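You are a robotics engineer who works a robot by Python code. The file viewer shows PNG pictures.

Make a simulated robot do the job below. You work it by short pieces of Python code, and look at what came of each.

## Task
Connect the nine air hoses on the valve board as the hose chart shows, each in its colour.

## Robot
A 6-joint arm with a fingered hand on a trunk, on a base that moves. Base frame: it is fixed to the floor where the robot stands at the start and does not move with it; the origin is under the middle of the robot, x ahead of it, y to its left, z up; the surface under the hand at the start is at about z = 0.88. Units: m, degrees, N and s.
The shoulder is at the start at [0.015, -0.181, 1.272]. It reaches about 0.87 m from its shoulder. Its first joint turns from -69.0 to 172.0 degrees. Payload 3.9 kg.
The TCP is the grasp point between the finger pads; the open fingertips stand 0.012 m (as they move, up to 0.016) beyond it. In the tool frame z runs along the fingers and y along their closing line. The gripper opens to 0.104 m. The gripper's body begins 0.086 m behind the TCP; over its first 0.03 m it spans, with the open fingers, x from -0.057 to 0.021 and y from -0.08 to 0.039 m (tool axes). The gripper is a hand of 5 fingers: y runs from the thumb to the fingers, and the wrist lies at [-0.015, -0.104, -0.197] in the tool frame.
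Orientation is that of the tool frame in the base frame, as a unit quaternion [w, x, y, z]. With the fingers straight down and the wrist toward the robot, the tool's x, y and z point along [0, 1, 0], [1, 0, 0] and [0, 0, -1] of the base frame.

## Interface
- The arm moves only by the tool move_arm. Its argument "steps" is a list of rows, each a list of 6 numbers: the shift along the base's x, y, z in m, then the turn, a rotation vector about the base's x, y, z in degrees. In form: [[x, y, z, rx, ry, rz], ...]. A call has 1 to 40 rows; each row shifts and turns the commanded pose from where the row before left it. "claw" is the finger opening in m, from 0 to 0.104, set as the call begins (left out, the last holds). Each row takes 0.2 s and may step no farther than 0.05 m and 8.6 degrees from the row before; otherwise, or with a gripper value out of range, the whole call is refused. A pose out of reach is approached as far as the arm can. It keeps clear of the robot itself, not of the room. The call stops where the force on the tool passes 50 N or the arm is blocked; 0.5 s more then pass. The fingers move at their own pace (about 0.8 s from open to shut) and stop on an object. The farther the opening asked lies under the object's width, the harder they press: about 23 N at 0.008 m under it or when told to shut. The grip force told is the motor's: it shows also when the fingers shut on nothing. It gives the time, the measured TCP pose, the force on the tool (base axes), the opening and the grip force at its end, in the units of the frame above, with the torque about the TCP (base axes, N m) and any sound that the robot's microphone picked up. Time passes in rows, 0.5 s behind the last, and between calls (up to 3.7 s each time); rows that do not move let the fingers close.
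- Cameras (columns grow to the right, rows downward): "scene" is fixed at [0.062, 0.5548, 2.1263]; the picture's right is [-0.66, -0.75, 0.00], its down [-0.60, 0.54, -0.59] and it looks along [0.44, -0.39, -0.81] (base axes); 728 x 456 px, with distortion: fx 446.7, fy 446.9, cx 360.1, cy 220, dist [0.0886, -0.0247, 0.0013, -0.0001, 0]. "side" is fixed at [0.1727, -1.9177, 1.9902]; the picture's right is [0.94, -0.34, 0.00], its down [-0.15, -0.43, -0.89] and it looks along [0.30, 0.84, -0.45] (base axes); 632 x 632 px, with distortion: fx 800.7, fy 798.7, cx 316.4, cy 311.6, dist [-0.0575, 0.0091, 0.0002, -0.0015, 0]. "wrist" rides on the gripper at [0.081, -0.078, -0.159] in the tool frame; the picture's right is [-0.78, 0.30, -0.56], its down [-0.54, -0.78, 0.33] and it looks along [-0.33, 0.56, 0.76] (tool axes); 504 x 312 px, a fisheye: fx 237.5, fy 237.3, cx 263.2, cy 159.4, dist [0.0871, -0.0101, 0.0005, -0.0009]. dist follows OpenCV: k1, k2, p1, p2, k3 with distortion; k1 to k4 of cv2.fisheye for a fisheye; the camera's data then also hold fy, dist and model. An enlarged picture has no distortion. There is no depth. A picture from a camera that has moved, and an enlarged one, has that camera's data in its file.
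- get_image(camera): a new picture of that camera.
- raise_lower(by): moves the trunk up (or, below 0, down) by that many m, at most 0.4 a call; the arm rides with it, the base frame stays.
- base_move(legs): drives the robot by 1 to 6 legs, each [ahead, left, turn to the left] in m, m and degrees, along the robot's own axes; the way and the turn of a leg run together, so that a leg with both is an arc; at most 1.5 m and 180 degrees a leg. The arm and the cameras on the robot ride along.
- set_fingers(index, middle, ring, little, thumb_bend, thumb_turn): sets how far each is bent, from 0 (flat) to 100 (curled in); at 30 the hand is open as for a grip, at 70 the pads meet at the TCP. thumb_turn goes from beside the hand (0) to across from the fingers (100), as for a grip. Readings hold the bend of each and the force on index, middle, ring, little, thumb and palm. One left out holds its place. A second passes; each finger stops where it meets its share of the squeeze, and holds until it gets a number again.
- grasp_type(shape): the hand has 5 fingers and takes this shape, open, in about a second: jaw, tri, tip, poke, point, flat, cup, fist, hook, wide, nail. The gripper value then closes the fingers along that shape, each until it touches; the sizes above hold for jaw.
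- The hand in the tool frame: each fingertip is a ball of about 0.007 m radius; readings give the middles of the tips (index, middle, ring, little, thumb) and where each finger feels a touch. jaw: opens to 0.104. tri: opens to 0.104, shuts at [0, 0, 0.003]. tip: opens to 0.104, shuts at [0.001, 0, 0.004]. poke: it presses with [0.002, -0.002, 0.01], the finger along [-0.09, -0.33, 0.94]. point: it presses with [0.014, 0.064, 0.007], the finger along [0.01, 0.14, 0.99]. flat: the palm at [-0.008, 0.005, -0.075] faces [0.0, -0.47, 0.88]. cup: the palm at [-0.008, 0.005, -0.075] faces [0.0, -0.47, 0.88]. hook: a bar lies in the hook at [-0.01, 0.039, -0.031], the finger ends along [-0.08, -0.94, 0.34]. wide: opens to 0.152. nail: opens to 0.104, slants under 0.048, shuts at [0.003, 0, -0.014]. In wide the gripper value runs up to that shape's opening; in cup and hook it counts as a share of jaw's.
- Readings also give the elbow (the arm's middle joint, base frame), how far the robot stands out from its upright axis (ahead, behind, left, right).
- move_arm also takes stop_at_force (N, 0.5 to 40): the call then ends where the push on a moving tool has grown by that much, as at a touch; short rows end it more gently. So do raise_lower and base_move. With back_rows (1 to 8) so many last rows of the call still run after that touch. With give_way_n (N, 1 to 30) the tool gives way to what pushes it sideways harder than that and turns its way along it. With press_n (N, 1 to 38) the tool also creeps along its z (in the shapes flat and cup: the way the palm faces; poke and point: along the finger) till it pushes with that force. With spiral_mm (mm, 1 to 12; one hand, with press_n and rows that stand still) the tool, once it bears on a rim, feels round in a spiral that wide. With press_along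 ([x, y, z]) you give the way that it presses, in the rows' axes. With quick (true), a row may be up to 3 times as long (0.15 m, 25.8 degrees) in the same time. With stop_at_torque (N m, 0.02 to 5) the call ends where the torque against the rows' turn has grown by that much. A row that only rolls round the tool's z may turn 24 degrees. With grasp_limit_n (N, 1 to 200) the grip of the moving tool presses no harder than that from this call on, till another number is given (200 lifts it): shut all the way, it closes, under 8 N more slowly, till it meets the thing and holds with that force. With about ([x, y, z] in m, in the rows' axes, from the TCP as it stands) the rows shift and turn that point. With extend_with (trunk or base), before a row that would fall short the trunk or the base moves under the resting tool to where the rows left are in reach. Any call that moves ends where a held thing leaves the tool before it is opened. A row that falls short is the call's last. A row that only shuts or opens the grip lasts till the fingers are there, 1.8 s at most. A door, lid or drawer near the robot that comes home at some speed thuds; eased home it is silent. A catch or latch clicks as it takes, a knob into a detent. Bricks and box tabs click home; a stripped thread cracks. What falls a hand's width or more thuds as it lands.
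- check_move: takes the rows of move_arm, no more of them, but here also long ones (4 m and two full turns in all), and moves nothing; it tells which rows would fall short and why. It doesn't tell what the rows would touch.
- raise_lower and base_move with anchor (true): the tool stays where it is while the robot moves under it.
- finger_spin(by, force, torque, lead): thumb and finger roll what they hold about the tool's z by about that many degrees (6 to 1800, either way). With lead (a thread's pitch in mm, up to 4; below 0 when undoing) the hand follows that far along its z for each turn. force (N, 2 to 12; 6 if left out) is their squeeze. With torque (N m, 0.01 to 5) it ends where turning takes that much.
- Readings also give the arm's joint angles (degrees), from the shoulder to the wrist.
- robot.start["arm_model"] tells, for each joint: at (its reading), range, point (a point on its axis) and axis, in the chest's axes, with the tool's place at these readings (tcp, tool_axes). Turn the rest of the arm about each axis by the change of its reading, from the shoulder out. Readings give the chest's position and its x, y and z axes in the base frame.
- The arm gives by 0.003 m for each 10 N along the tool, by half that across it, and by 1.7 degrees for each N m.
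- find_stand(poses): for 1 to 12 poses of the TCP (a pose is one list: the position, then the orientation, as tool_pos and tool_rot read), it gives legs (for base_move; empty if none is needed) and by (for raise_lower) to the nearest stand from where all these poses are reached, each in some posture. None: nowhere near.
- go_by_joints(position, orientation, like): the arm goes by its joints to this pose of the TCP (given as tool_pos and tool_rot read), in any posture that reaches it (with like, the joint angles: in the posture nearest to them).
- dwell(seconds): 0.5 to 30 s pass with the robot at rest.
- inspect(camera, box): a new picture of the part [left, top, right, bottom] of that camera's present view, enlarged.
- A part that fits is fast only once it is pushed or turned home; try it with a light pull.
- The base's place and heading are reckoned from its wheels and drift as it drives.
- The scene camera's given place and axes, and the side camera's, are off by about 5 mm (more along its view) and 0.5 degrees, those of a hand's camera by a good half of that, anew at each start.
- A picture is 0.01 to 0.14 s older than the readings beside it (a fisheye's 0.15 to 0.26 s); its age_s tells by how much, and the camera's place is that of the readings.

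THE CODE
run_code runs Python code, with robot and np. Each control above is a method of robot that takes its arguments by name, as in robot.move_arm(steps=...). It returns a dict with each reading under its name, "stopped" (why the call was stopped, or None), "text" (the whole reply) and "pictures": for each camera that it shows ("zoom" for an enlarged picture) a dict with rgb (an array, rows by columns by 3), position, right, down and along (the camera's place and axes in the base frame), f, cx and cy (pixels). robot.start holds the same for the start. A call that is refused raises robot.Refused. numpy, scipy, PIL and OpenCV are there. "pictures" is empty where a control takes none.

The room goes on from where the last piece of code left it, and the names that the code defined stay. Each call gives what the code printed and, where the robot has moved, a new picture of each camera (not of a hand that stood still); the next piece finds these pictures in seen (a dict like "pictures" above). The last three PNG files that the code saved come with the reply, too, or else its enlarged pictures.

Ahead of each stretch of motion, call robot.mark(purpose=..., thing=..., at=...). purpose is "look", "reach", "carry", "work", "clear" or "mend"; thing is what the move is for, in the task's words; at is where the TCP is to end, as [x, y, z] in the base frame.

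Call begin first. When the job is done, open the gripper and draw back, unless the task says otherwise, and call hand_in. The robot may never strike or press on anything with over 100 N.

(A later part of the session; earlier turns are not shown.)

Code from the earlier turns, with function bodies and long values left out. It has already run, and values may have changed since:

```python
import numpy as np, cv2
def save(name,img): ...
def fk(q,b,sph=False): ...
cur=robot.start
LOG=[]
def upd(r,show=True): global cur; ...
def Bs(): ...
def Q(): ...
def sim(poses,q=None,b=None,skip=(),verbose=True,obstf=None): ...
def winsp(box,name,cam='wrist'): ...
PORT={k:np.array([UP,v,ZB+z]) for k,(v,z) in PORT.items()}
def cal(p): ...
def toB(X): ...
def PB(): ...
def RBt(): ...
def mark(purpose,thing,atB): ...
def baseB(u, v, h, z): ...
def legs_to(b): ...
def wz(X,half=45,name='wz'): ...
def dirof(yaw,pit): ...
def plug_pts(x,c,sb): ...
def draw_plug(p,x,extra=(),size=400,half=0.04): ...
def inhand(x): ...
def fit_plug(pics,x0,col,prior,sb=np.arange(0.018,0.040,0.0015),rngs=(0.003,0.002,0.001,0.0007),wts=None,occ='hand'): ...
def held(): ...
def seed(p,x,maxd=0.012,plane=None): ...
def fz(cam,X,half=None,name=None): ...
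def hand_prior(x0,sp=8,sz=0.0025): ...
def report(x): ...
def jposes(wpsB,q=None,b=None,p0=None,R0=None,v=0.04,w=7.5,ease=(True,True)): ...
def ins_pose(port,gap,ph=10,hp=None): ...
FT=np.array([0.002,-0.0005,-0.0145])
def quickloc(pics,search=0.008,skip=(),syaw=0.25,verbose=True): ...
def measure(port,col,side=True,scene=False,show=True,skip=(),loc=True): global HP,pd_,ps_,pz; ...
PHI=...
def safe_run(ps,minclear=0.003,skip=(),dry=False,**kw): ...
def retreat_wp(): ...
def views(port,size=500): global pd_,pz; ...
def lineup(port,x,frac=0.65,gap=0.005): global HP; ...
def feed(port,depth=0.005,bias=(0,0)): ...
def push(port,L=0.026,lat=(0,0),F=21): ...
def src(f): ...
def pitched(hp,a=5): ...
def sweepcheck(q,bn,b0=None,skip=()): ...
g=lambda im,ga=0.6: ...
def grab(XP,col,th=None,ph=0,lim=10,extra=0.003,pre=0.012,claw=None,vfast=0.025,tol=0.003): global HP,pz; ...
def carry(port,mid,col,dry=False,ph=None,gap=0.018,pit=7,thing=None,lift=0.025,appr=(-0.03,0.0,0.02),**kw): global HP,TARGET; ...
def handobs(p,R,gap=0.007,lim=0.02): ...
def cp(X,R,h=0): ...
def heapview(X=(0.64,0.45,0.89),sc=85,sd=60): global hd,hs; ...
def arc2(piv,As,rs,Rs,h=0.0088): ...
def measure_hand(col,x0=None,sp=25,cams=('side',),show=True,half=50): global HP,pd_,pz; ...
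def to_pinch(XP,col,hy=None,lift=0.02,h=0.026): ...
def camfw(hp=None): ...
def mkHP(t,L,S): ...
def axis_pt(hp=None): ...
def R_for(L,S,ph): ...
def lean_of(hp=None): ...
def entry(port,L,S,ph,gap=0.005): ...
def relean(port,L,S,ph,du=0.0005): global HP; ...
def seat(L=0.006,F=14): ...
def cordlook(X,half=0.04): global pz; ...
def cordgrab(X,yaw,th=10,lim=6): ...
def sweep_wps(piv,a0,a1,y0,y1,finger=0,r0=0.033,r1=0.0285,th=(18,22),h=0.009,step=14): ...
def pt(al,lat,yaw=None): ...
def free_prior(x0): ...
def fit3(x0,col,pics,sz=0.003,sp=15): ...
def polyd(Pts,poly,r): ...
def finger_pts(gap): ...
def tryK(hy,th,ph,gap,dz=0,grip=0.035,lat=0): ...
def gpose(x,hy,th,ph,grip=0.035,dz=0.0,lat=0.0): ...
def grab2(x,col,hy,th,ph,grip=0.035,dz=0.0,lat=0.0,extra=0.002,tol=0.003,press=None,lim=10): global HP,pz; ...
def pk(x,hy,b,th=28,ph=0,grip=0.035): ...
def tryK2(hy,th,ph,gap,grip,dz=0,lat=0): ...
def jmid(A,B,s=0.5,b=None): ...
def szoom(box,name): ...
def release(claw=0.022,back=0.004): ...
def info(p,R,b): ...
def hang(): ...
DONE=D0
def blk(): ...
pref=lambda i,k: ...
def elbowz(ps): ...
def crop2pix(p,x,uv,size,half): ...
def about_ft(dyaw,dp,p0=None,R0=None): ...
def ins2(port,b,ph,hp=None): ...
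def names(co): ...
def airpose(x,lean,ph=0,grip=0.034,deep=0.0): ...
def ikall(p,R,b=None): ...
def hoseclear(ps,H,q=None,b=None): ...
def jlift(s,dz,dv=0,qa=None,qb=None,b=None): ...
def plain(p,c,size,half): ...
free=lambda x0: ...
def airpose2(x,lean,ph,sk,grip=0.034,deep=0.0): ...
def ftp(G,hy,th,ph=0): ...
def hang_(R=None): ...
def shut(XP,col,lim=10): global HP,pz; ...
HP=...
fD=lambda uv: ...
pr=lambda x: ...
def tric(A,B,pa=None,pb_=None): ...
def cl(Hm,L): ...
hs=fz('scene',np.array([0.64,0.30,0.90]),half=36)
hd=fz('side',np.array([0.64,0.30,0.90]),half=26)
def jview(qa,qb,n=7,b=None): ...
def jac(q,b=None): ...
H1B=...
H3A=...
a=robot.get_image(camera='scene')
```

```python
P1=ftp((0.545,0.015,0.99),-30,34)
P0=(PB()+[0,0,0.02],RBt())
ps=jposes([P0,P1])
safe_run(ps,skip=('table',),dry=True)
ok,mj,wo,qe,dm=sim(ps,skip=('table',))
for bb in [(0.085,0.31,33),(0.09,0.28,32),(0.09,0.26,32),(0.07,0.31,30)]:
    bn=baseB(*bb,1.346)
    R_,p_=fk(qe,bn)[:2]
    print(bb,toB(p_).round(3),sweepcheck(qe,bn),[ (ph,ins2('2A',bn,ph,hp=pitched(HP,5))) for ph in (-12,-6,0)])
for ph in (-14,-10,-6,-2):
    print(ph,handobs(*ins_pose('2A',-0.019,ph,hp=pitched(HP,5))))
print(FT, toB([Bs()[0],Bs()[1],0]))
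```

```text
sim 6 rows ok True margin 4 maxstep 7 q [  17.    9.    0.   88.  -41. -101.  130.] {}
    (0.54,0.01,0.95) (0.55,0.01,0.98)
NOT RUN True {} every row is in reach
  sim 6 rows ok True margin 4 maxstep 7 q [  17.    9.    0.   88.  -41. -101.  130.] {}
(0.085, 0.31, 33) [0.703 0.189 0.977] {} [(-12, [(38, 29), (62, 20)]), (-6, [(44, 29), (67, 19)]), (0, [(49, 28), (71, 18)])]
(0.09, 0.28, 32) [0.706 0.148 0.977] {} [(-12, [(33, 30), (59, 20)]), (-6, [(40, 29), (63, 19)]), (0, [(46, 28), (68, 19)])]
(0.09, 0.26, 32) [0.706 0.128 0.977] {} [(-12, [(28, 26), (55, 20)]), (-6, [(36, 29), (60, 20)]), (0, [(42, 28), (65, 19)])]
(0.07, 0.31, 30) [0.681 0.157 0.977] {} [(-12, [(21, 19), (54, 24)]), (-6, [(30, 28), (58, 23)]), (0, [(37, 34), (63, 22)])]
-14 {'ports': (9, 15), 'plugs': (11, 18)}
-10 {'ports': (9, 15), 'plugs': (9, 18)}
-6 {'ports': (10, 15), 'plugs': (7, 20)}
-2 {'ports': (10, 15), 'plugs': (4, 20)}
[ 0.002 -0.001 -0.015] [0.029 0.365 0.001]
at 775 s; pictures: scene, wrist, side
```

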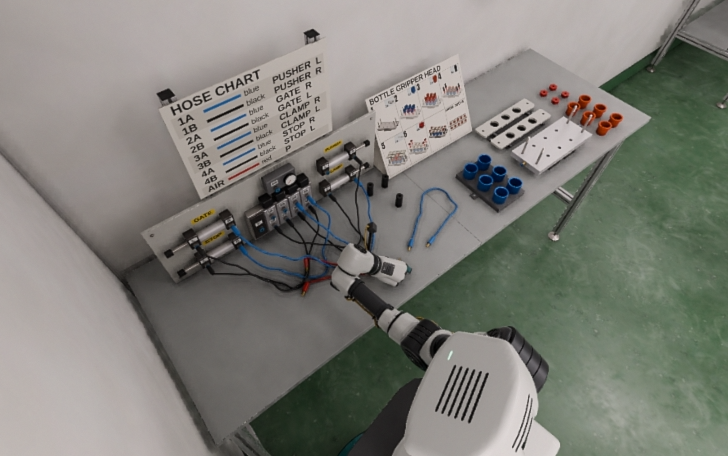

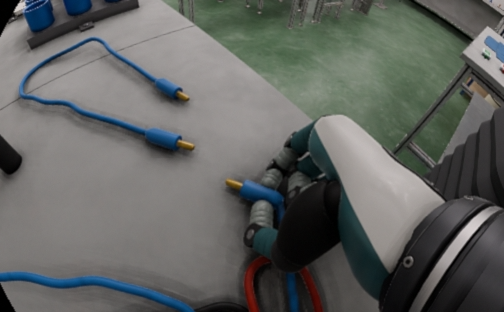

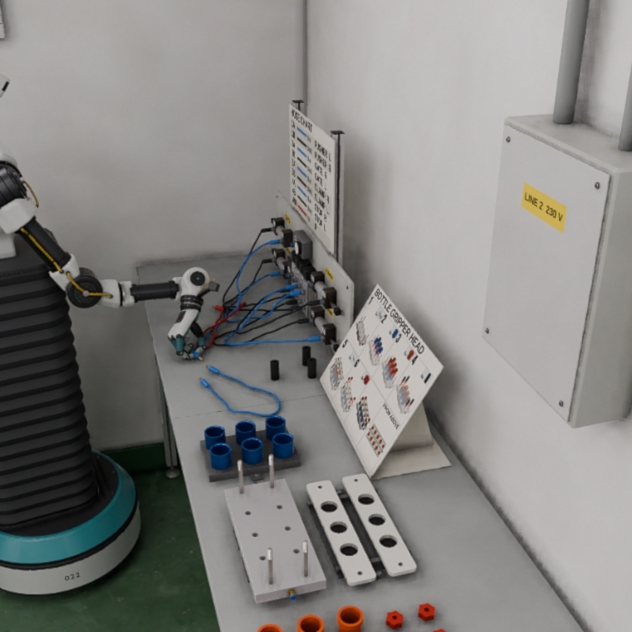

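```python
mark('carry','blue hose end to port 2A',P1[0])
ps=jposes([P0,P1])
safe_run(ps,skip=('table',))
print(cur['finger forces'], [l for l in cur['text'].split('\n') if 'touch' in l])
heapview([0.6,0.15,0.94])
```

```text
sim 6 rows ok True margin 4 maxstep 7 q [  17.    9.    0.   88.  -41. -101.  130.] {}
    (0.54,0.01,0.95) (0.55,0.01,0.98)
t 776.9 p [0.5454, -0.035, 0.9757] F [-0.6, -0.3, 0.0] T [0.0, 0.0, -0.01] gap 0.0079 grip 4.5 q [16.9, 8.5, 0.0, 87.2, -41.6, -101.4, 129.4] | stop: None ['touch: [[0.0038, 0.006, -0.0127], -, -, -, [0.002, -0.0077, -0.0145]]', "joints allow a turn about the tool's z of: [30.0, -260.0]"]
[5.0, 0.0, 0.1, 0.0, 5.2, 0.1] ['touch: [[0.0038, 0.006, -0.0127], -, -, -, [0.002, -0.0077, -0.0145]]']
at 777 s; pictures: scene, wrist, side, a.png, b.png
```

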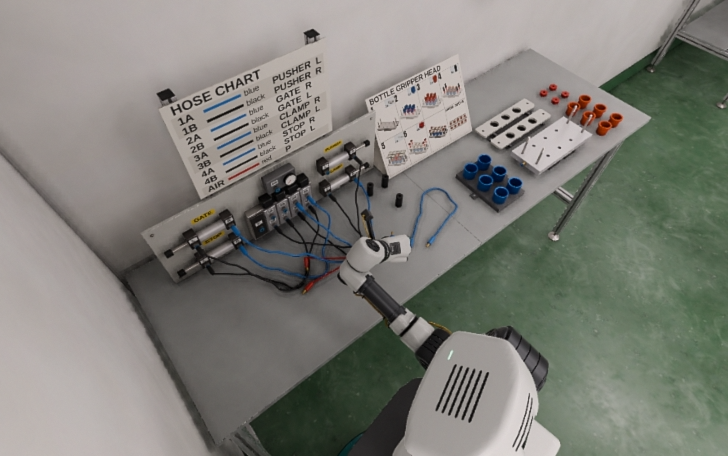

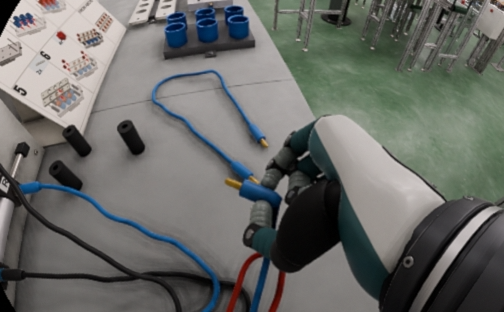

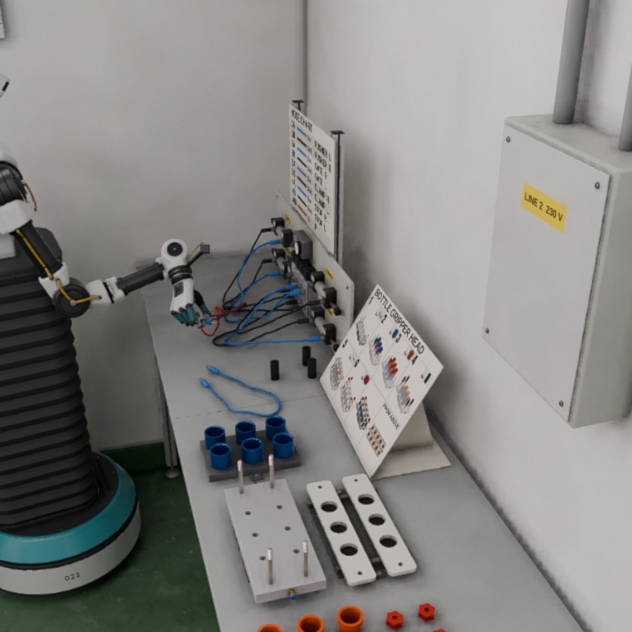

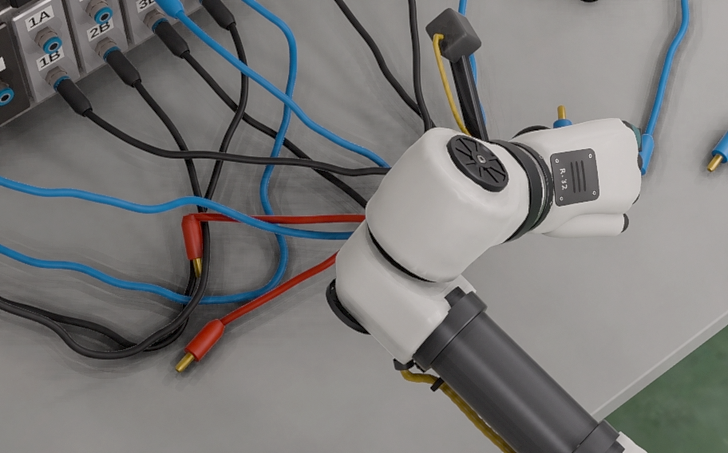

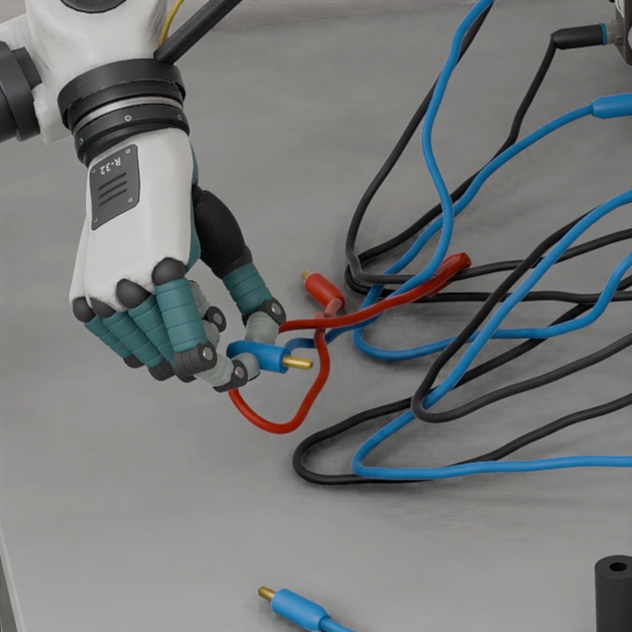

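```python
for l in LOG[-5:]: print(l['time_s'],l['grip_force'],l['finger_gap'],l['finger forces'])
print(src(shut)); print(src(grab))
pz=wz(PB()+RBt()@np.array([0.005,0,-0.005]),half=60)
save('a.png',g(pz['rgb'],0.7)); p2=winsp([160,200,380,312],'w2'); save('b.png',g(p2['rgb'],0.7))
print(held())
```

```text
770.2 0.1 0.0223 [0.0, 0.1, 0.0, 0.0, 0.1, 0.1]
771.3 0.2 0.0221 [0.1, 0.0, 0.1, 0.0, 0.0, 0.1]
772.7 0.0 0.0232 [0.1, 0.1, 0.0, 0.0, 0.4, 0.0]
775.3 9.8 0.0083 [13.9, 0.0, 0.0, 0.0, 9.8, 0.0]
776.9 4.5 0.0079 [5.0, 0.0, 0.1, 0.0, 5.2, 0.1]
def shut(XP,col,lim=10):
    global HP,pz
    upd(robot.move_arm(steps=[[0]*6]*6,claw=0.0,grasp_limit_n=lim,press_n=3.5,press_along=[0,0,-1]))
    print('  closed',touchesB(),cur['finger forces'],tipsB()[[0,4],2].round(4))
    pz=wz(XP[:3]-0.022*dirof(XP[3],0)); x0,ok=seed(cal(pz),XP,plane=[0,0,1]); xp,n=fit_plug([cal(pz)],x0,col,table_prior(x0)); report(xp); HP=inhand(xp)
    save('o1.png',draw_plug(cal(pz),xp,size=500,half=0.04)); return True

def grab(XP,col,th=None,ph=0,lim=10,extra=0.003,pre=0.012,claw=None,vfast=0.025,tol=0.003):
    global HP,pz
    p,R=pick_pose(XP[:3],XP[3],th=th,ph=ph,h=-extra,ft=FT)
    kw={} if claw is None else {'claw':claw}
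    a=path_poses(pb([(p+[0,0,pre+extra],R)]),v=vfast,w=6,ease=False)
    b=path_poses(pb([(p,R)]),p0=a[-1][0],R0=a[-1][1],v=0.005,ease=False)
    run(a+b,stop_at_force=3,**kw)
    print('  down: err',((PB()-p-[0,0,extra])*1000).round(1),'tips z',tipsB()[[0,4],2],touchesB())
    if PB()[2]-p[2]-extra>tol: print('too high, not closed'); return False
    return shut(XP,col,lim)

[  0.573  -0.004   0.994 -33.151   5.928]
at 777 s; pictures: a.png, b.png
```

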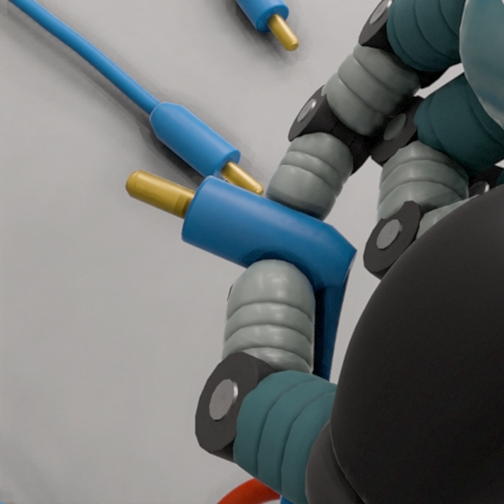

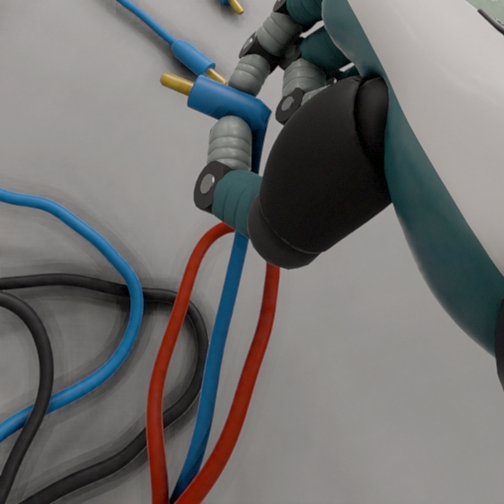

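```python
for l in LOG:
    if l['finger_gap']<0.0125 and l['grip_force']>2 and l['time_s']>380: print(l['time_s'],np.round(l['tool_pos'],2),l['grip_force'],l['finger_gap'],l['finger forces'][0],l['finger forces'][4],np.round(l['wrist_force'],1))
```

```text
382.2 [0.81 0.55 0.88] 10.2 0.0057 9.7 9.5 [ 0.6 -0.7  0.4]
387.4 [0.8  0.56 0.87] 10.3 0.0083 10.5 10.1 [ 1.1 -0.4  2.8]
390.6 [0.74 0.44 1.16] 10.1 0.0079 8.7 8.6 [ 0.2  0.  -1.4]
394.7 [0.66 0.08 1.04] 10.0 0.0069 9.3 8.7 [ 0.7 -0.3 -0.6]
396.6 [0.8  0.14 0.92] 10.4 0.0069 9.1 9.2 [-0.9 -0.5  0. ]
398.0 [0.81 0.14 0.93] 9.6 0.0069 9.2 9.1 [ 0.   0.1 -0.3]
399.1 [0.82 0.14 0.93] 10.0 0.0069 9.8 9.2 [-2.4 -1.2  0.9]
401.3 [0.83 0.14 0.93] 22.3 0.0067 23.7 22.9 [-20.7   2.6   1.3]
411.6 [0.68 0.52 0.87] 9.8 0.0075 9.9 8.1 [ 0.7 -0.4  2. ]
414.2 [0.83 0.42 1.03] 5.0 0.0074 5.1 5.1 [ 0.8  0.4 -0.4]
415.0 [0.84 0.42 1.04] 4.6 0.0074 5.1 5.1 [-0.1  0.2 -0.4]
416.3 [0.85 0.42 1.04] 8.0 0.0075 5.5 5.0 [-3.2 -1.2  0.8]
418.3 [0.86 0.42 1.04] 21.6 0.0066 21.4 20.5 [-21.8   0.3  -0.6]
431.4 [0.53 0.37 0.87] 10.1 0.0068 9.9 10.1 [0.6 0.8 1.3]
439.0 [0.67 0.37 1.27] 9.9 0.0063 10.1 9.8 [-0.7  0.5 -0.8]
442.7 [0.67 0.35 1.41] 9.9 0.0062 10.8 10.8 [ 0.4 -0.2 -1.4]
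447.1 [0.65 0.38 1.41] 4.7 0.0064 6.1 6.5 [ 0.  -0.2 -0.7]
457.8 [0.67 0.46 1.2 ] 12.4 0.006 12.4 12.5 [ 0.2  0.2 -0.7]
459.0 [0.67 0.37 1.2 ] 12.2 0.006 12.3 12.5 [-0.3  0.8 -0.6]
462.6 [0.81 0.31 1.04] 12.3 0.0059 12.5 12.5 [-0.4  0.3  0.2]
463.5 [0.82 0.31 1.04] 11.7 0.0059 12.6 12.5 [ 0.2 -0.1 -0.9]
464.7 [0.83 0.3  1.04] 12.6 0.0059 12.9 12.6 [-2.3 -0.5  0. ]
466.7 [0.84 0.31 1.04] 22.2 0.0053 23.6 20.7 [-20.8   1.1  -1. ]
485.1 [ 0.78 -0.73  0.87] 8.9 0.0093 8.5 9.2 [ 0.1 -0.2  2.2]
491.8 [ 0.65 -0.65  1.62] 4.4 0.0069 4.1 4.2 [ 0.   0.  -0.5]
497.2 [ 0.65 -0.65  1.62] 4.3 0.0069 4.1 4.2 [-0.8  0.6 -0.3]
503.4 [ 0.64 -0.63  1.64] 5.1 0.0065 3.4 3.5 [ 0.5 -0.2 -0.1]
508.7 [0.53 0.28 1.64] 4.5 0.007 4.7 4.4 [ 0.7 -1.  -0.7]
522.4 [0.51 0.04 1.22] 4.6 0.0062 4.7 4.9 [0.5 0.4 0.5]
538.4 [0.56 0.35 1.27] 4.7 0.0062 4.0 4.2 [ 0.  -0.2  0.1]
541.1 [0.77 0.27 1.27] 4.2 0.0063 4.7 4.8 [0.  0.3 0.3]
547.9 [0.63 0.25 1.06] 4.1 0.0062 5.7 5.5 [ 0.4  0.  -1.5]
552.4 [ 0.69 -0.1   0.91] 4.6 0.0061 4.2 4.5 [ 0.1 -0.1 -0.4]
554.5 [ 0.74 -0.1   0.88] 4.6 0.0064 4.9 5.0 [-0.5 -0.2  1.2]
559.5 [ 0.74 -0.1   0.87] 10.2 0.008 8.9 9.6 [0.3 0.2 2.8]
561.7 [ 0.78 -0.14  0.93] 4.5 0.0082 5.1 5.3 [ 0.3  0.9 -0.7]
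563.4 [ 0.79 -0.14  0.93] 4.1 0.0082 5.1 5.2 [-0.7  0.2  0.2]
564.7 [ 0.8  -0.14  0.92] 4.3 0.0082 5.3 5.2 [-1.1 -0.4  0.1]
567.1 [ 0.81 -0.14  0.92] 21.5 0.0076 21.6 22.8 [-11.3   0.7   1.2]
568.3 [ 0.82 -0.15  0.92] 22.1 0.0074 21.3 25.9 [-24.4   5.3   2.6]
580.6 [0.66 0.1  0.88] 8.1 0.0035 0.0 0.0 [2.9 0.4 2.5]
583.2 [0.56 0.12 0.87] 8.2 0.0033 0.0 0.0 [-0.2 -0.2 -0.5]
584.6 [0.57 0.17 0.93] 7.8 0.0033 0.0 0.0 [-0.5  0.1 -0.1]
590.7 [0.56 0.12 0.87] 3.8 0.0032 0.5 0.0 [-0.3 -0.7  0. ]
596.5 [0.57 0.15 0.87] 9.9 0.0071 8.6 9.3 [ 0.2 -0.2  1.5]
600.6 [0.8  0.09 0.98] 5.1 0.0058 6.6 6.6 [ 0.5 -1.1 -0.7]
601.6 [0.81 0.09 0.97] 3.8 0.0063 6.7 6.5 [ 0.8 -0.4 -0.8]
603.1 [0.82 0.09 0.98] 7.0 0.0063 7.3 7.4 [-0.1 -0.7 -1.5]
607.7 [0.82 0.09 0.97] 10.1 0.0061 8.1 8.1 [-3.6 -0.8 -0.3]
608.2 [0.82 0.09 0.98] 10.4 0.0057 9.5 9.2 [-3.8 -1.  -1.6]
610.1 [0.83 0.09 0.98] 21.7 0.0055 20.5 22.7 [-20.8   3.5  -0.7]
623.9 [0.47 0.03 0.87] 5.7 0.0092 4.8 4.6 [0.9 0.4 1.3]
624.5 [0.47 0.03 0.88] 4.9 0.0075 5.7 4.6 [-0.1 -0.3  1.4]
628.6 [0.47 0.03 0.87] 9.9 0.0079 10.7 8.9 [0.8 0.7 4. ]
633.9 [ 0.78 -0.13  1.03] 4.3 0.0081 4.4 4.3 [-1.  -0.6 -0.9]
635.2 [ 0.79 -0.14  1.04] 4.3 0.0081 4.3 4.3 [ 0.2  0.6 -0.3]
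636.6 [ 0.8  -0.14  1.04] 4.3 0.0088 4.5 4.1 [-1.8 -0.4 -0.1]
638.8 [ 0.82 -0.14  1.04] 22.4 0.0065 21.5 21.5 [-19.9   3.3  -3.1]
640.0 [ 0.82 -0.14  1.03] 22.4 0.0071 20.5 23.6 [-22.5   4.5  -1.1]
658.2 [ 0.35 -0.1   0.84] 4.5 0.0073 3.9 4.2 [ 0.3 -0.4  0.3]
663.0 [0.53 0.13 0.9 ] 5.0 0.0042 5.7 5.8 [ 0.  -0.8 -0.4]
664.6 [0.53 0.13 0.88] 5.2 0.0049 7.5 7.5 [0.2 0.1 0.6]
671.0 [0.54 0.13 0.87] 10.3 0.0069 12.6 10.3 [ 0.  -0.1  4. ]
672.5 [0.56 0.13 0.9 ] 4.7 0.007 5.3 5.3 [-0.4 -0.3 -0.6]
676.5 [0.56 0.13 0.9 ] 3.8 0.0076 5.5 5.5 [-0.2  0.1  0.8]
680.7 [0.81 0.18 0.93] 4.8 0.0067 5.1 5.3 [-0.7  0.6  0.4]
682.2 [0.82 0.18 0.93] 4.5 0.0067 5.0 5.3 [ 0.  -0.7 -0.6]
682.8 [0.82 0.18 0.93] 4.5 0.0067 5.0 5.1 [-0.1 -0.6  0. ]
688.1 [0.83 0.18 0.93] 4.5 0.0067 5.4 5.6 [-1.1  0.  -0.7]
688.6 [0.83 0.18 0.93] 4.6 0.0067 5.5 5.7 [-1.3  0.4 -0.1]
690.8 [0.84 0.17 0.93] 22.4 0.0063 22.3 21.6 [-19.8   2.3   0.6]
704.8 [0.74 0.36 0.88] 9.7 0.0001 0.1 0.0 [-0.2 -0.2  0.2]
710.5 [0.74 0.36 0.87] 9.9 0.0015 0.0 2.9 [-0.1 -0.6  2.9]
713.0 [0.63 0.3  0.9 ] 7.6 0.0003 0.0 0.0 [2.6 1.6 0.2]
716.8 [0.57 0.17 0.9 ] 4.2 0.0003 0.1 0.0 [ 0.4  0.4 -0.9]
720.8 [ 0.52 -0.    0.9 ] 10.2 0.0 0.0 0.1 [ 1.7  2.4 -0.2]
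724.1 [ 0.46 -0.22  0.9 ] 4.5 0.0 0.0 0.0 [-0.6 -0.4 -0.4]
727.0 [ 0.54 -0.36  0.89] 4.4 0.0 0.0 0.1 [ 0.5 -0.4 -0.6]
728.1 [ 0.54 -0.36  0.88] 4.4 0.0001 0.0 0.0 [0.4 0.  1.9]
740.7 [ 0.52 -0.15  0.88] 9.9 0.0068 8.8 10.0 [-0.5  0.2  3.5]
742.4 [ 0.53 -0.11  0.88] 10.5 0.0066 10.0 9.6 [ 1.1 -1.4  2.8]
750.6 [ 0.54 -0.12  0.87] 10.2 0.0064 10.9 11.8 [-0.8 -0.1  3.5]
766.5 [ 0.5  -0.01  0.88] 10.1 0.006 11.0 11.9 [0.5 0.4 4. ]
768.4 [ 0.51 -0.04  0.88] 10.3 0.0061 10.0 11.5 [ 1.5 -0.1  2.1]
775.3 [ 0.51 -0.03  0.87] 9.8 0.0083 13.9 9.8 [-0.7  0.1  4.6]
776.9 [ 0.55 -0.04  0.98] 4.5 0.0079 5.0 5.2 [-0.6 -0.3  0. ]
at 777 s; pictures: none, as the robot has not moved
```

```python
PHI['2A']=-10
bn=baseB(0.085,0.31,33,1.346); print(sweepcheck(Q(),bn),legs_to(bn))
mark('carry','blue hose end to port 2A',[0.70,0.19,0.977])
upd(robot.base_move(legs=legs_to(bn)))
print(PB(),hang_(),cur['finger forces'])
heapview([0.68,0.22,0.94])
```

```text
{} [[0.03258293554310577, -0.07187030597866123, 23.037780302390445]]
t 779.0 p [0.7117, 0.1259, 0.9748] F [1.2, 0.6, -0.6] T [0.03, 0.0, 0.0] gap 0.0079 grip 4.4 q [16.9, 8.5, 0.0, 87.1, -41.6, -101.4, 129.6] | stop: None ['touch: [[0.0034, 0.0065, -0.0134], -, -, -, [0.0022, -0.0068, -0.0138]]']
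[0.703 0.184 0.976] [-7.4 34.1  0. ] [4.8, 0.1, 0.0, 0.0, 4.8, 0.0]
at 779 s; pictures: scene, wrist, side, a.png, b.png
```

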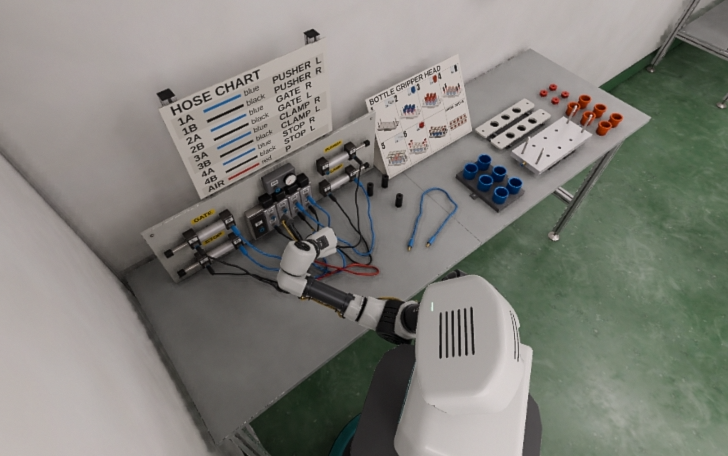

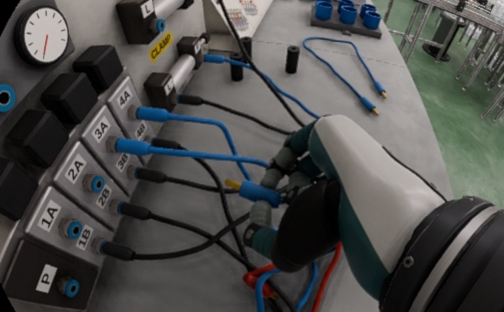

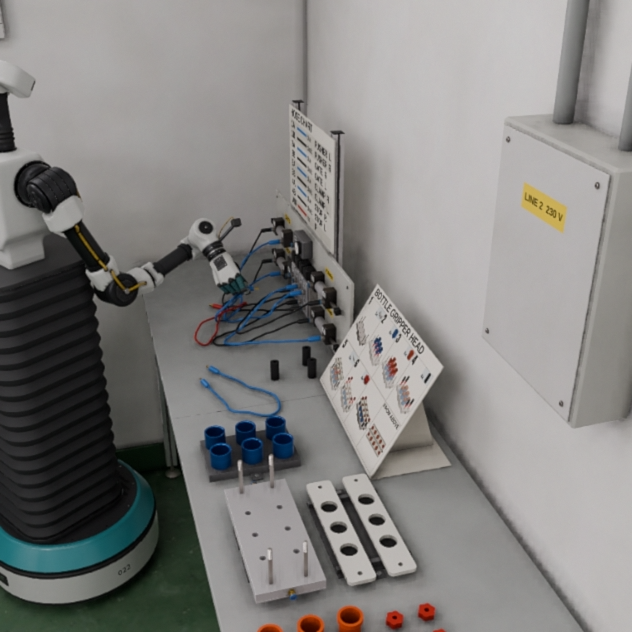

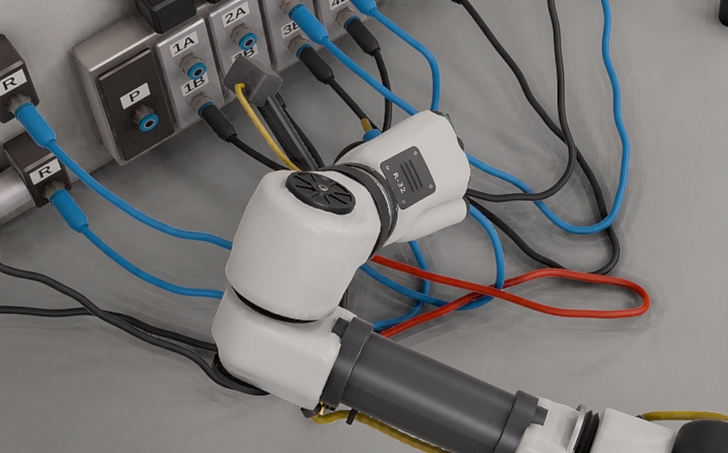

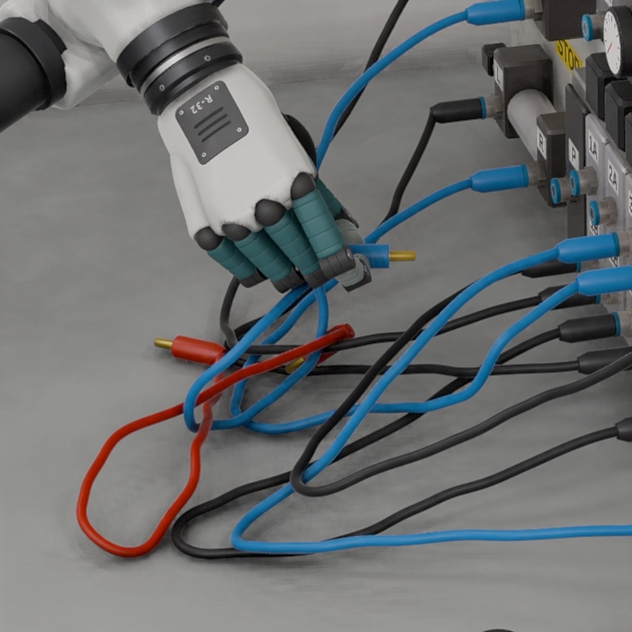

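```python
pl=winsp([0,60,200,312],'loc'); quickloc([pl],search=0.012,skip=DONE)
x0=held(); pz=wz(x0[:3]-0.015*dirof(*x0[3:]),half=50)
x1,ok=seed(cal(pz),x0); x1,n=fit_plug([cal(pz)],x1,'blue',hand_prior(x0,6),rngs=(0.002,0.001)); report(x1); print(x0.round(3),x1.round(3))
save('o1.png',draw_plug(cal(pz),x1,size=500,half=0.04))
carry('2A',[],'blue',pit=2,lift=0,appr=(-0.03,0,0.008),dry=True)
```

```text
loc shift [-0.6  3.8  2. ] 0.04 [('P', np.float64(0.2)), ('AIR', np.float64(0.2)), ('1A', np.float64(0.3)), ('2A', np.float64(0.4))]
in hand: tip [0.029 0.003 0.009] lean 33.8 skew 4.9 grip@34.4 mm, axis beyond contacts 4.2 mm, lateral 0.1
[  0.729   0.184   0.995 -10.427   6.064] [  0.73    0.182   0.987 -12.261   0.358]
final q [ 43.  11.   0.  44. -45. -84. 123.]
  sim 5 rows ok True margin 14 maxstep 9 q [ 34.  10.   0.  59. -44. -91. 119.] {'valve': (0.058, 4, 18), 'ports': (0.046, 4, 15), 'plugs': (0.019, 4, 18)}
    (0.72,0.19,0.99) (0.79,0.21,0.98)
NOT RUN True {} every row is in reach
at 779 s; pictures: scene, wrist, side, o1.png
```

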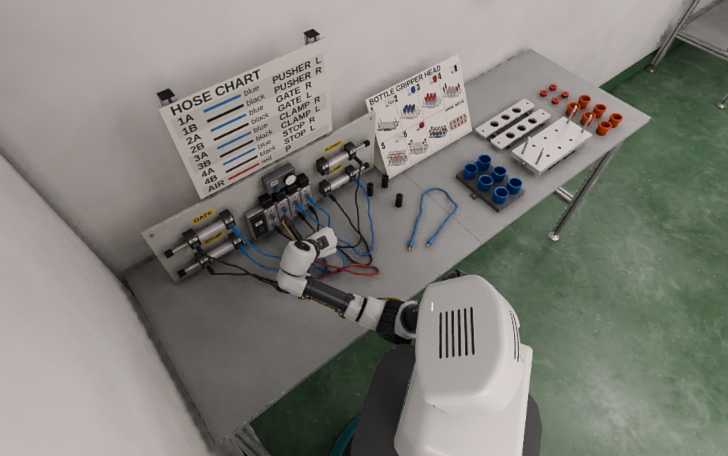

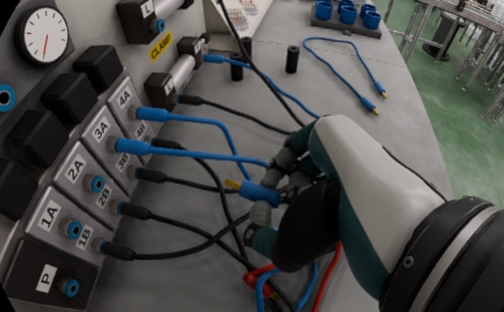

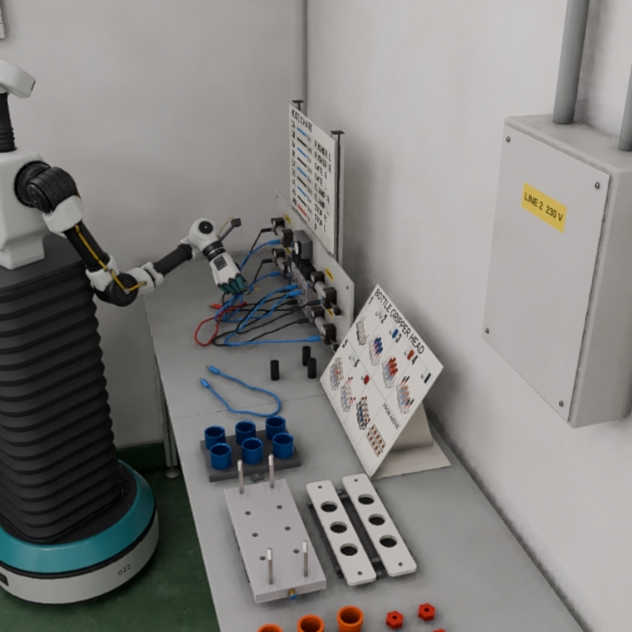

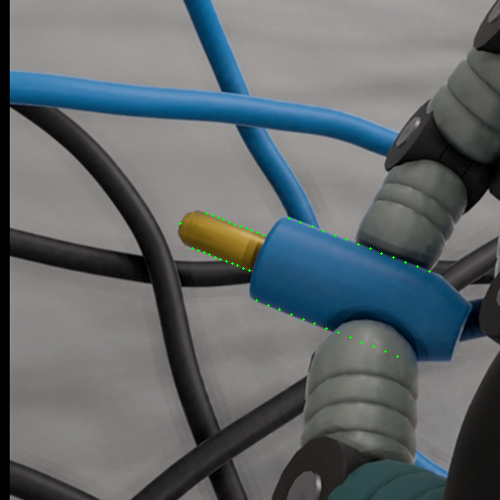

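```python
HP=inhand(x1)
print(handobs(*ins_pose('2A',-0.019,-10)))
if carry('2A',[],'blue',pit=0,lift=0,appr=(-0.03,0,0.008)):
    x2=measure('2A','blue')
```

```text
{'ports': (13, 15), 'plugs': (11, 20)}
final q [ 37.  11.   0.  53. -47. -81. 125.]
  sim 5 rows ok True margin 15 maxstep 8 q [ 29.  10.   0.  66. -47. -86. 122.] {'ports': (0.049, 4, 18), 'plugs': (0.023, 4, 18)}
    (0.72,0.19,0.99) (0.79,0.21,0.98)
t 780.5 p [0.8053, 0.1395, 0.9763] F [0.2, 0.3, -0.8] T [0.01, -0.07, 0.03] gap 0.0071 grip 4.2 q [29.2, 9.4, 0.0, 64.2, -47.6, -85.5, 122.7] | stop: None ['touch: [[0.004, 0.0048, -0.0125], -, -, -, [0.0023, -0.0079, -0.0147]]', "joints allow a turn about the tool's z of: [60.0, -270.0]"]
loc shift [ 2.7 -0.9 -1.5] -0.07 [('2A', np.float64(0.1)), ('PUSHER L', np.float64(0.5)), ('P', np.float64(0.2)), ('AIR', np.float64(0.4)), ('1A', np.float64(0.1)), ('2A', np.float64(0.2))]
tri [-0.3  2.2  3.1] 0.1
in hand: tip [ 0.03  -0.002  0.003] lean 31.7 skew 1.5 grip@31.5 mm, axis beyond contacts 0.1 mm, lateral -1.2
tip-port mm [-16.9   5.2   1.3] yaw 3.7 pitch 1.4 [47, 29]
at 781 s; pictures: scene, wrist, side, o1.png
```

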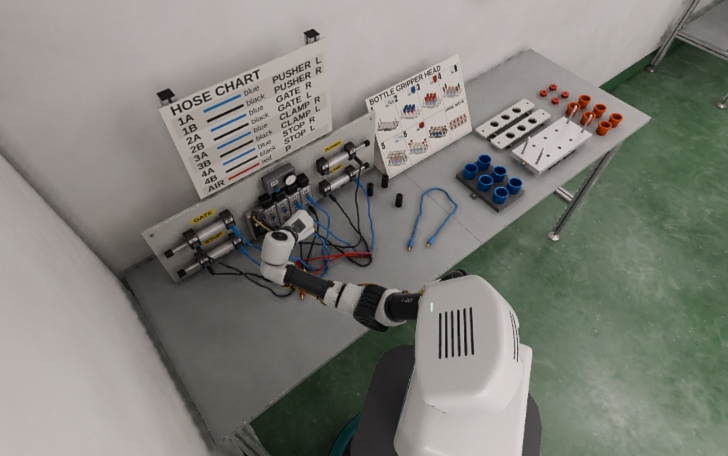

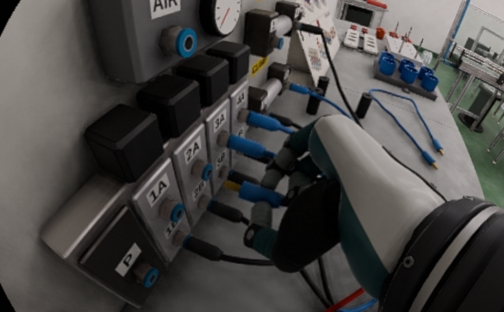

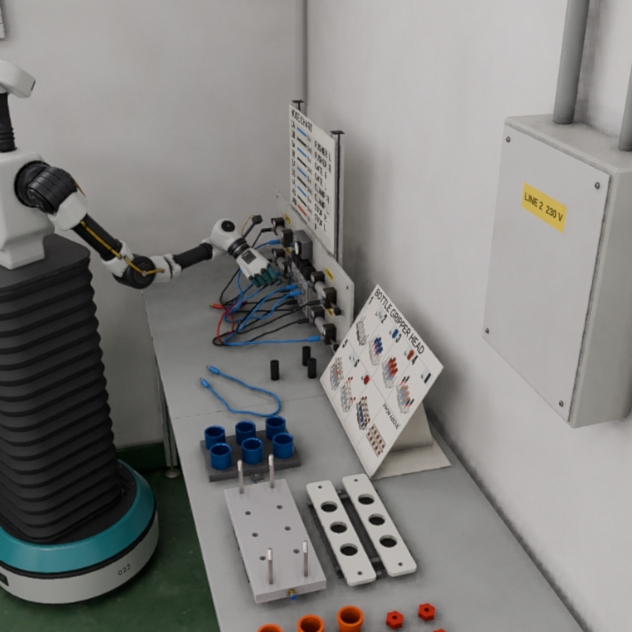

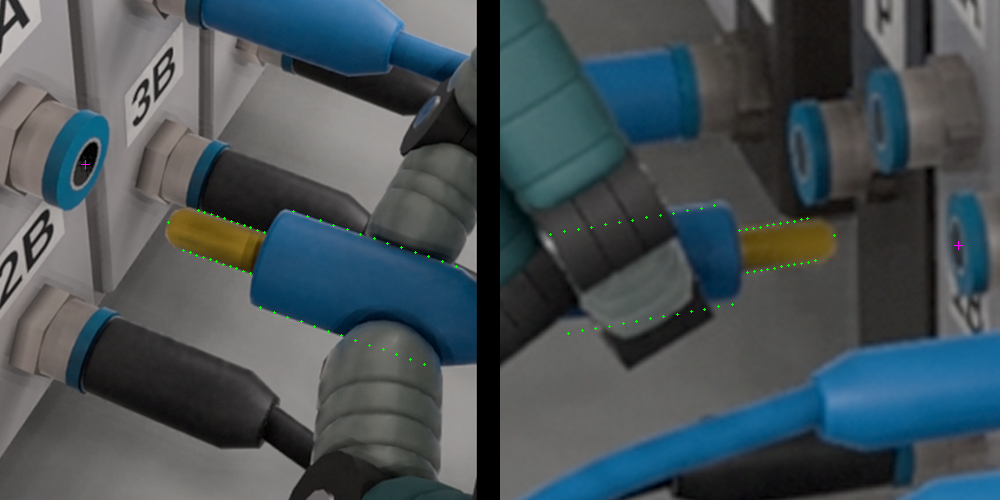

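```python
mark('work','push the blue hose end into port 2A',ins_pose('2A',-0.019,-10)[0])
if lineup('2A',x2,0.65):
    feed('2A',depth=0.006); views('2A')
```

```text
sim 9 rows ok True margin 29 maxstep 2 q [ 39.  11.   0.  48. -47. -81. 127.] {'board': (0.046, 8, 18), 'chart': (0.048, 8, 28), 'valve': (0.014, 8, 18), 'reg': (0.036, 8, 5), 'ports': (0.004, 8, 15), 'plugs': (0.005, 8, 20)}
t 781.8 p [0.814, 0.1351, 0.9771] F [0.2, -0.4, 0.1] T [0.0, -0.03, 0.01] gap 0.0072 grip 4.5 q [32.6, 10.0, 0.0, 59.0, -47.1, -86.1, 124.2] | stop: None ['touch: [[0.0043, 0.0051, -0.0123], -, -, -, [0.0018, -0.008, -0.0154]]', "joints allow a turn about the tool's z of: [60.0, -280.0]"]
  off [-7.4  0.4  1.6]
t 783.4 p [0.8281, 0.1343, 0.9764] F [-2.8, 0.5, 0.1] T [-0.01, -0.05, 0.02] gap 0.0067 grip 5.7 q [35.3, 10.4, 0.0, 53.9, -47.1, -84.0, 125.4] | stop: None ['touch: [[0.0054, 0.0065, -0.0107], -, -, -, [0.0058, -0.007, -0.0108]]', "joints allow a turn about the tool's z of: [60.0, -280.0]"]
  fed [6.7 0.8 0.9] F [-2.8  0.3  0.1] [4.0, 0.1, 0.0, 0.1, 3.9, 0.0]
at 783 s; pictures: scene, wrist, side, o1.png
```

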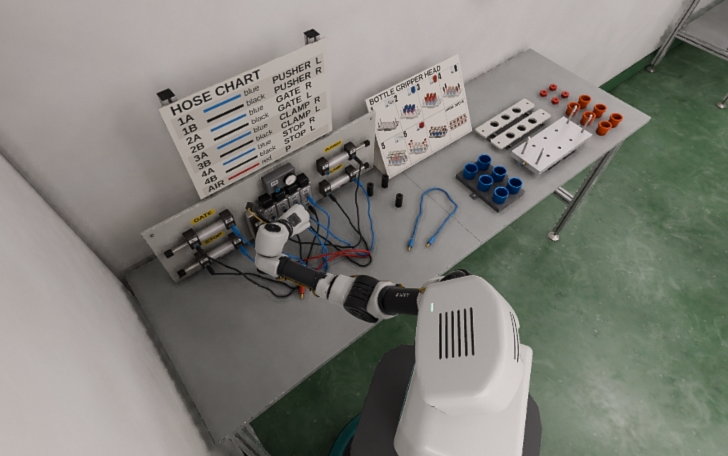

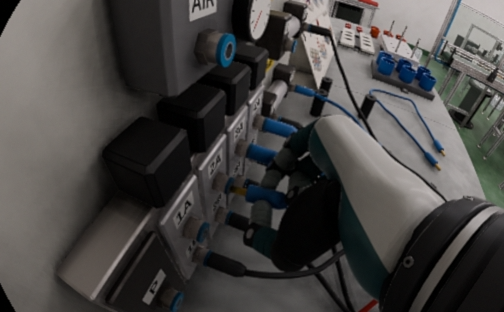

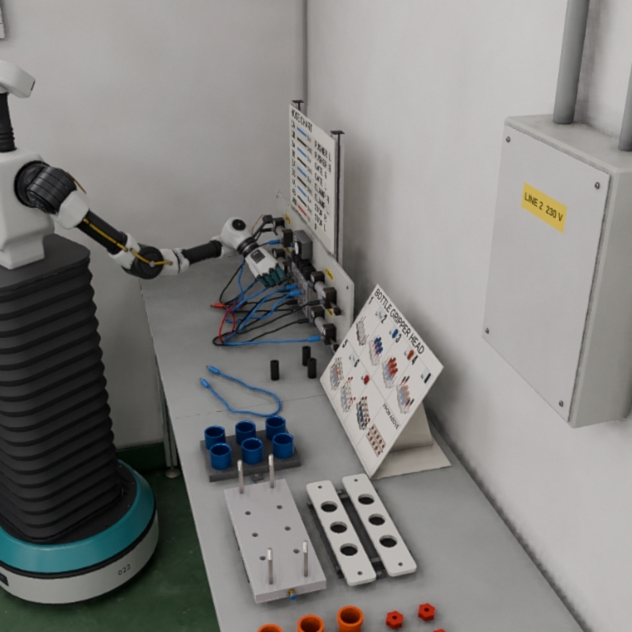

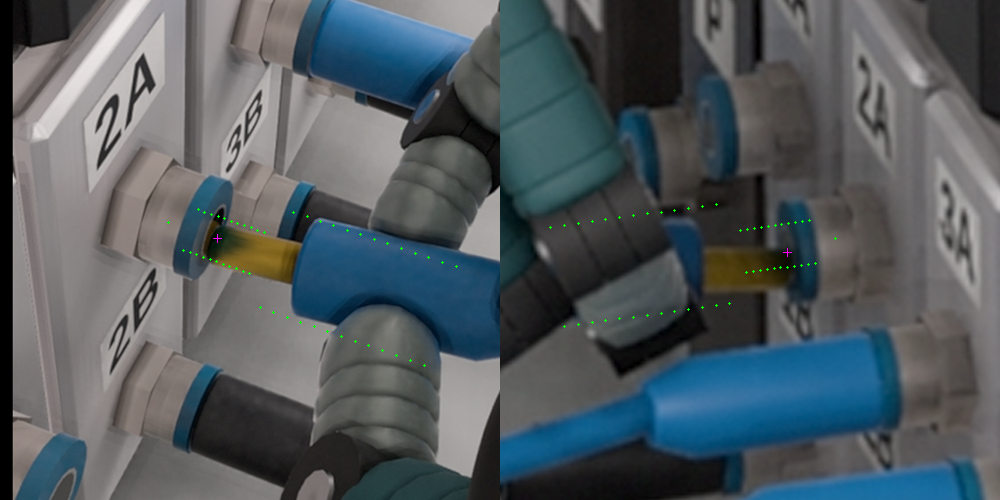

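```python
pz=wz(PORT['2A']-[0.012,0,0],half=32); pd_=fz('side',PORT['2A']-[0.008,0,0],half=22); ps_=fz('scene',PORT['2A']-[0.01,0,0],half=30)
x0=held(); x0[0]-=0.005; x0[2]-=0.002; x0[4]-=5
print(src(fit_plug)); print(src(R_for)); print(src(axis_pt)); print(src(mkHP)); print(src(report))
save('a.png',g(pz['rgb'],0.7)); save('b.png',g(pd_['rgb'],0.6)); save('c.png',g(ps_['rgb'],0.7))
```

```text
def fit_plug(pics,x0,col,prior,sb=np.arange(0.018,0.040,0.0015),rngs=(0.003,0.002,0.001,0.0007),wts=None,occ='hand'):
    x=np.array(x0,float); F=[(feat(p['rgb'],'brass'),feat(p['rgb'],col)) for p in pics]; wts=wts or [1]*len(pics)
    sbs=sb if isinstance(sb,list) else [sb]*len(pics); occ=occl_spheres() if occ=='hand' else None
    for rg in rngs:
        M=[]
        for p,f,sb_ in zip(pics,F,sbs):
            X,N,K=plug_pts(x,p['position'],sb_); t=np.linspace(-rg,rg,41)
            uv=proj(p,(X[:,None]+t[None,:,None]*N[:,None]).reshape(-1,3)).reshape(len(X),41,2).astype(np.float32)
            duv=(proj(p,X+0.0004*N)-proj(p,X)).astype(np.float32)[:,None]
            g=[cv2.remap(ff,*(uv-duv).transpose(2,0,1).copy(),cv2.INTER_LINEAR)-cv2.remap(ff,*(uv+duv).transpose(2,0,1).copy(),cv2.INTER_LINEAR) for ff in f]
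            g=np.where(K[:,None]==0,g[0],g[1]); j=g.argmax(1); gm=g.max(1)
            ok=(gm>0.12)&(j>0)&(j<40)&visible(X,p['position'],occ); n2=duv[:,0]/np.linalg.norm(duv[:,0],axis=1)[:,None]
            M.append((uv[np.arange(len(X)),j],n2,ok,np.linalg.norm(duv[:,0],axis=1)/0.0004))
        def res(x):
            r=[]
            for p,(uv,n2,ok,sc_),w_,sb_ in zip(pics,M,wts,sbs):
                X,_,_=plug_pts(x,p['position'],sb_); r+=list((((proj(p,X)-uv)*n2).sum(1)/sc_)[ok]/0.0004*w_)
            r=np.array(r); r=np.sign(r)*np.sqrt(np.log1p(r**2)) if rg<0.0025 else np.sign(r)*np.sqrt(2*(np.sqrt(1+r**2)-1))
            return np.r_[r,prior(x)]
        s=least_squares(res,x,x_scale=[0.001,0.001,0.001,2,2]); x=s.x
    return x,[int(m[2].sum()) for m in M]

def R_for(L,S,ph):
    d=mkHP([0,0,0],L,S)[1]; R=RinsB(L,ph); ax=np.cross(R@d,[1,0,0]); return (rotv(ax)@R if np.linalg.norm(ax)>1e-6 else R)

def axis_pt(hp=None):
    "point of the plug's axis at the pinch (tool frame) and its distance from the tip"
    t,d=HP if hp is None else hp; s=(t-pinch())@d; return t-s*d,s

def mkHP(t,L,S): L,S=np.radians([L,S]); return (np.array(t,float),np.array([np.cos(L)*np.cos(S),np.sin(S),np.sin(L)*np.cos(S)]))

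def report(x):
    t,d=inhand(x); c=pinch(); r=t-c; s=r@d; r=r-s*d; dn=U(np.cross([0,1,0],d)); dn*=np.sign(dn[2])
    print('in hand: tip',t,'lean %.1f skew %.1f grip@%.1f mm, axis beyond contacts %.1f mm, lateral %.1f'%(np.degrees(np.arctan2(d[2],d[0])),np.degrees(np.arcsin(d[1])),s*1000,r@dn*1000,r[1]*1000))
at 783 s; pictures: a.png, b.png, c.png
```

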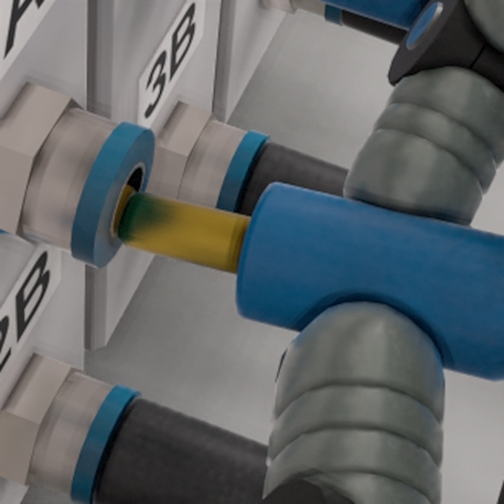

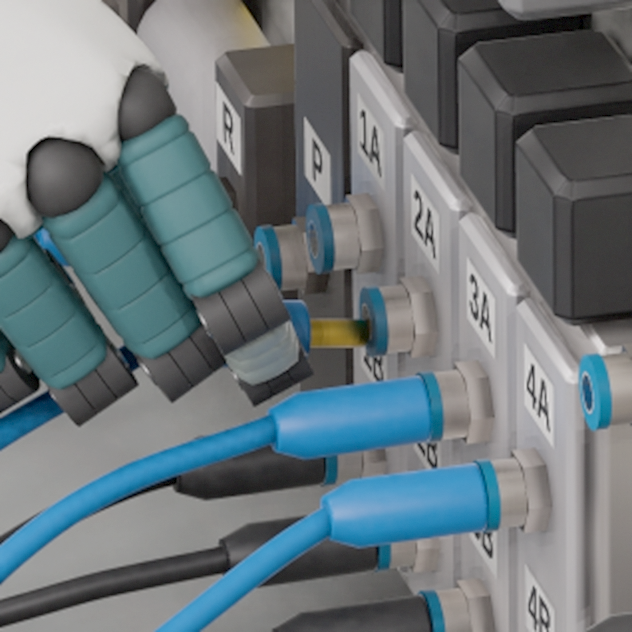

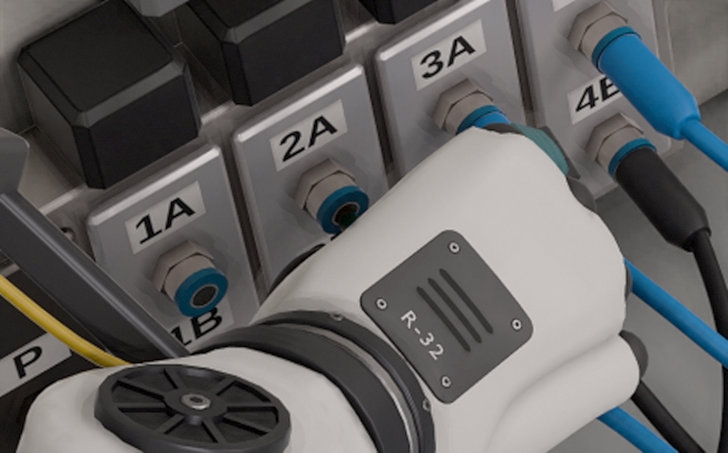

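```python
x0=np.r_[PORT['2A']+[0.002,0,-0.0015],-3,-6]
cp_=[cal(pz),cal(pd_)]
x3,n=fit_plug(cp_,x0,'blue',lambda x:np.r_[(x[:3]-x0[:3])/0.004,(x[3:]-x0[3:])/10],sb=[np.arange(0.018,0.040,0.0015),np.arange(0.018,0.020,0.001)],rngs=(0.002,0.001,0.0007))
report(x3); print(((x3[:3]-PORT['2A'])*1000).round(1),x3[3:].round(1),n)
save('o1.png',np.hstack([draw_plug(p_,x3,[PORT['2A']],size=600,half=0.028) for p_ in cp_]))
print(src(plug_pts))
```

```text
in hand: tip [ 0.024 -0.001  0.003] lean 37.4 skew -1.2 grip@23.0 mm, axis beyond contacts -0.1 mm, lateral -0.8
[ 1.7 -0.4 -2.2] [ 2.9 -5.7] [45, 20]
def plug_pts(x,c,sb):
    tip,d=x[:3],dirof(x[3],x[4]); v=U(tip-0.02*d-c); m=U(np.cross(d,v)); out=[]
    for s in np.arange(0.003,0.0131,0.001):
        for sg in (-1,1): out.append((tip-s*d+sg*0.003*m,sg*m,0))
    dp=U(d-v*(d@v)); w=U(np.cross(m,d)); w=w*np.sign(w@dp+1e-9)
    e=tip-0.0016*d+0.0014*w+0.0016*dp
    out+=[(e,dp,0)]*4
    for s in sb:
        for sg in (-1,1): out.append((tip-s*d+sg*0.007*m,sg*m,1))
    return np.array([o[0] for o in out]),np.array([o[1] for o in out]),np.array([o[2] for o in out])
at 783 s; pictures: o1.png
```

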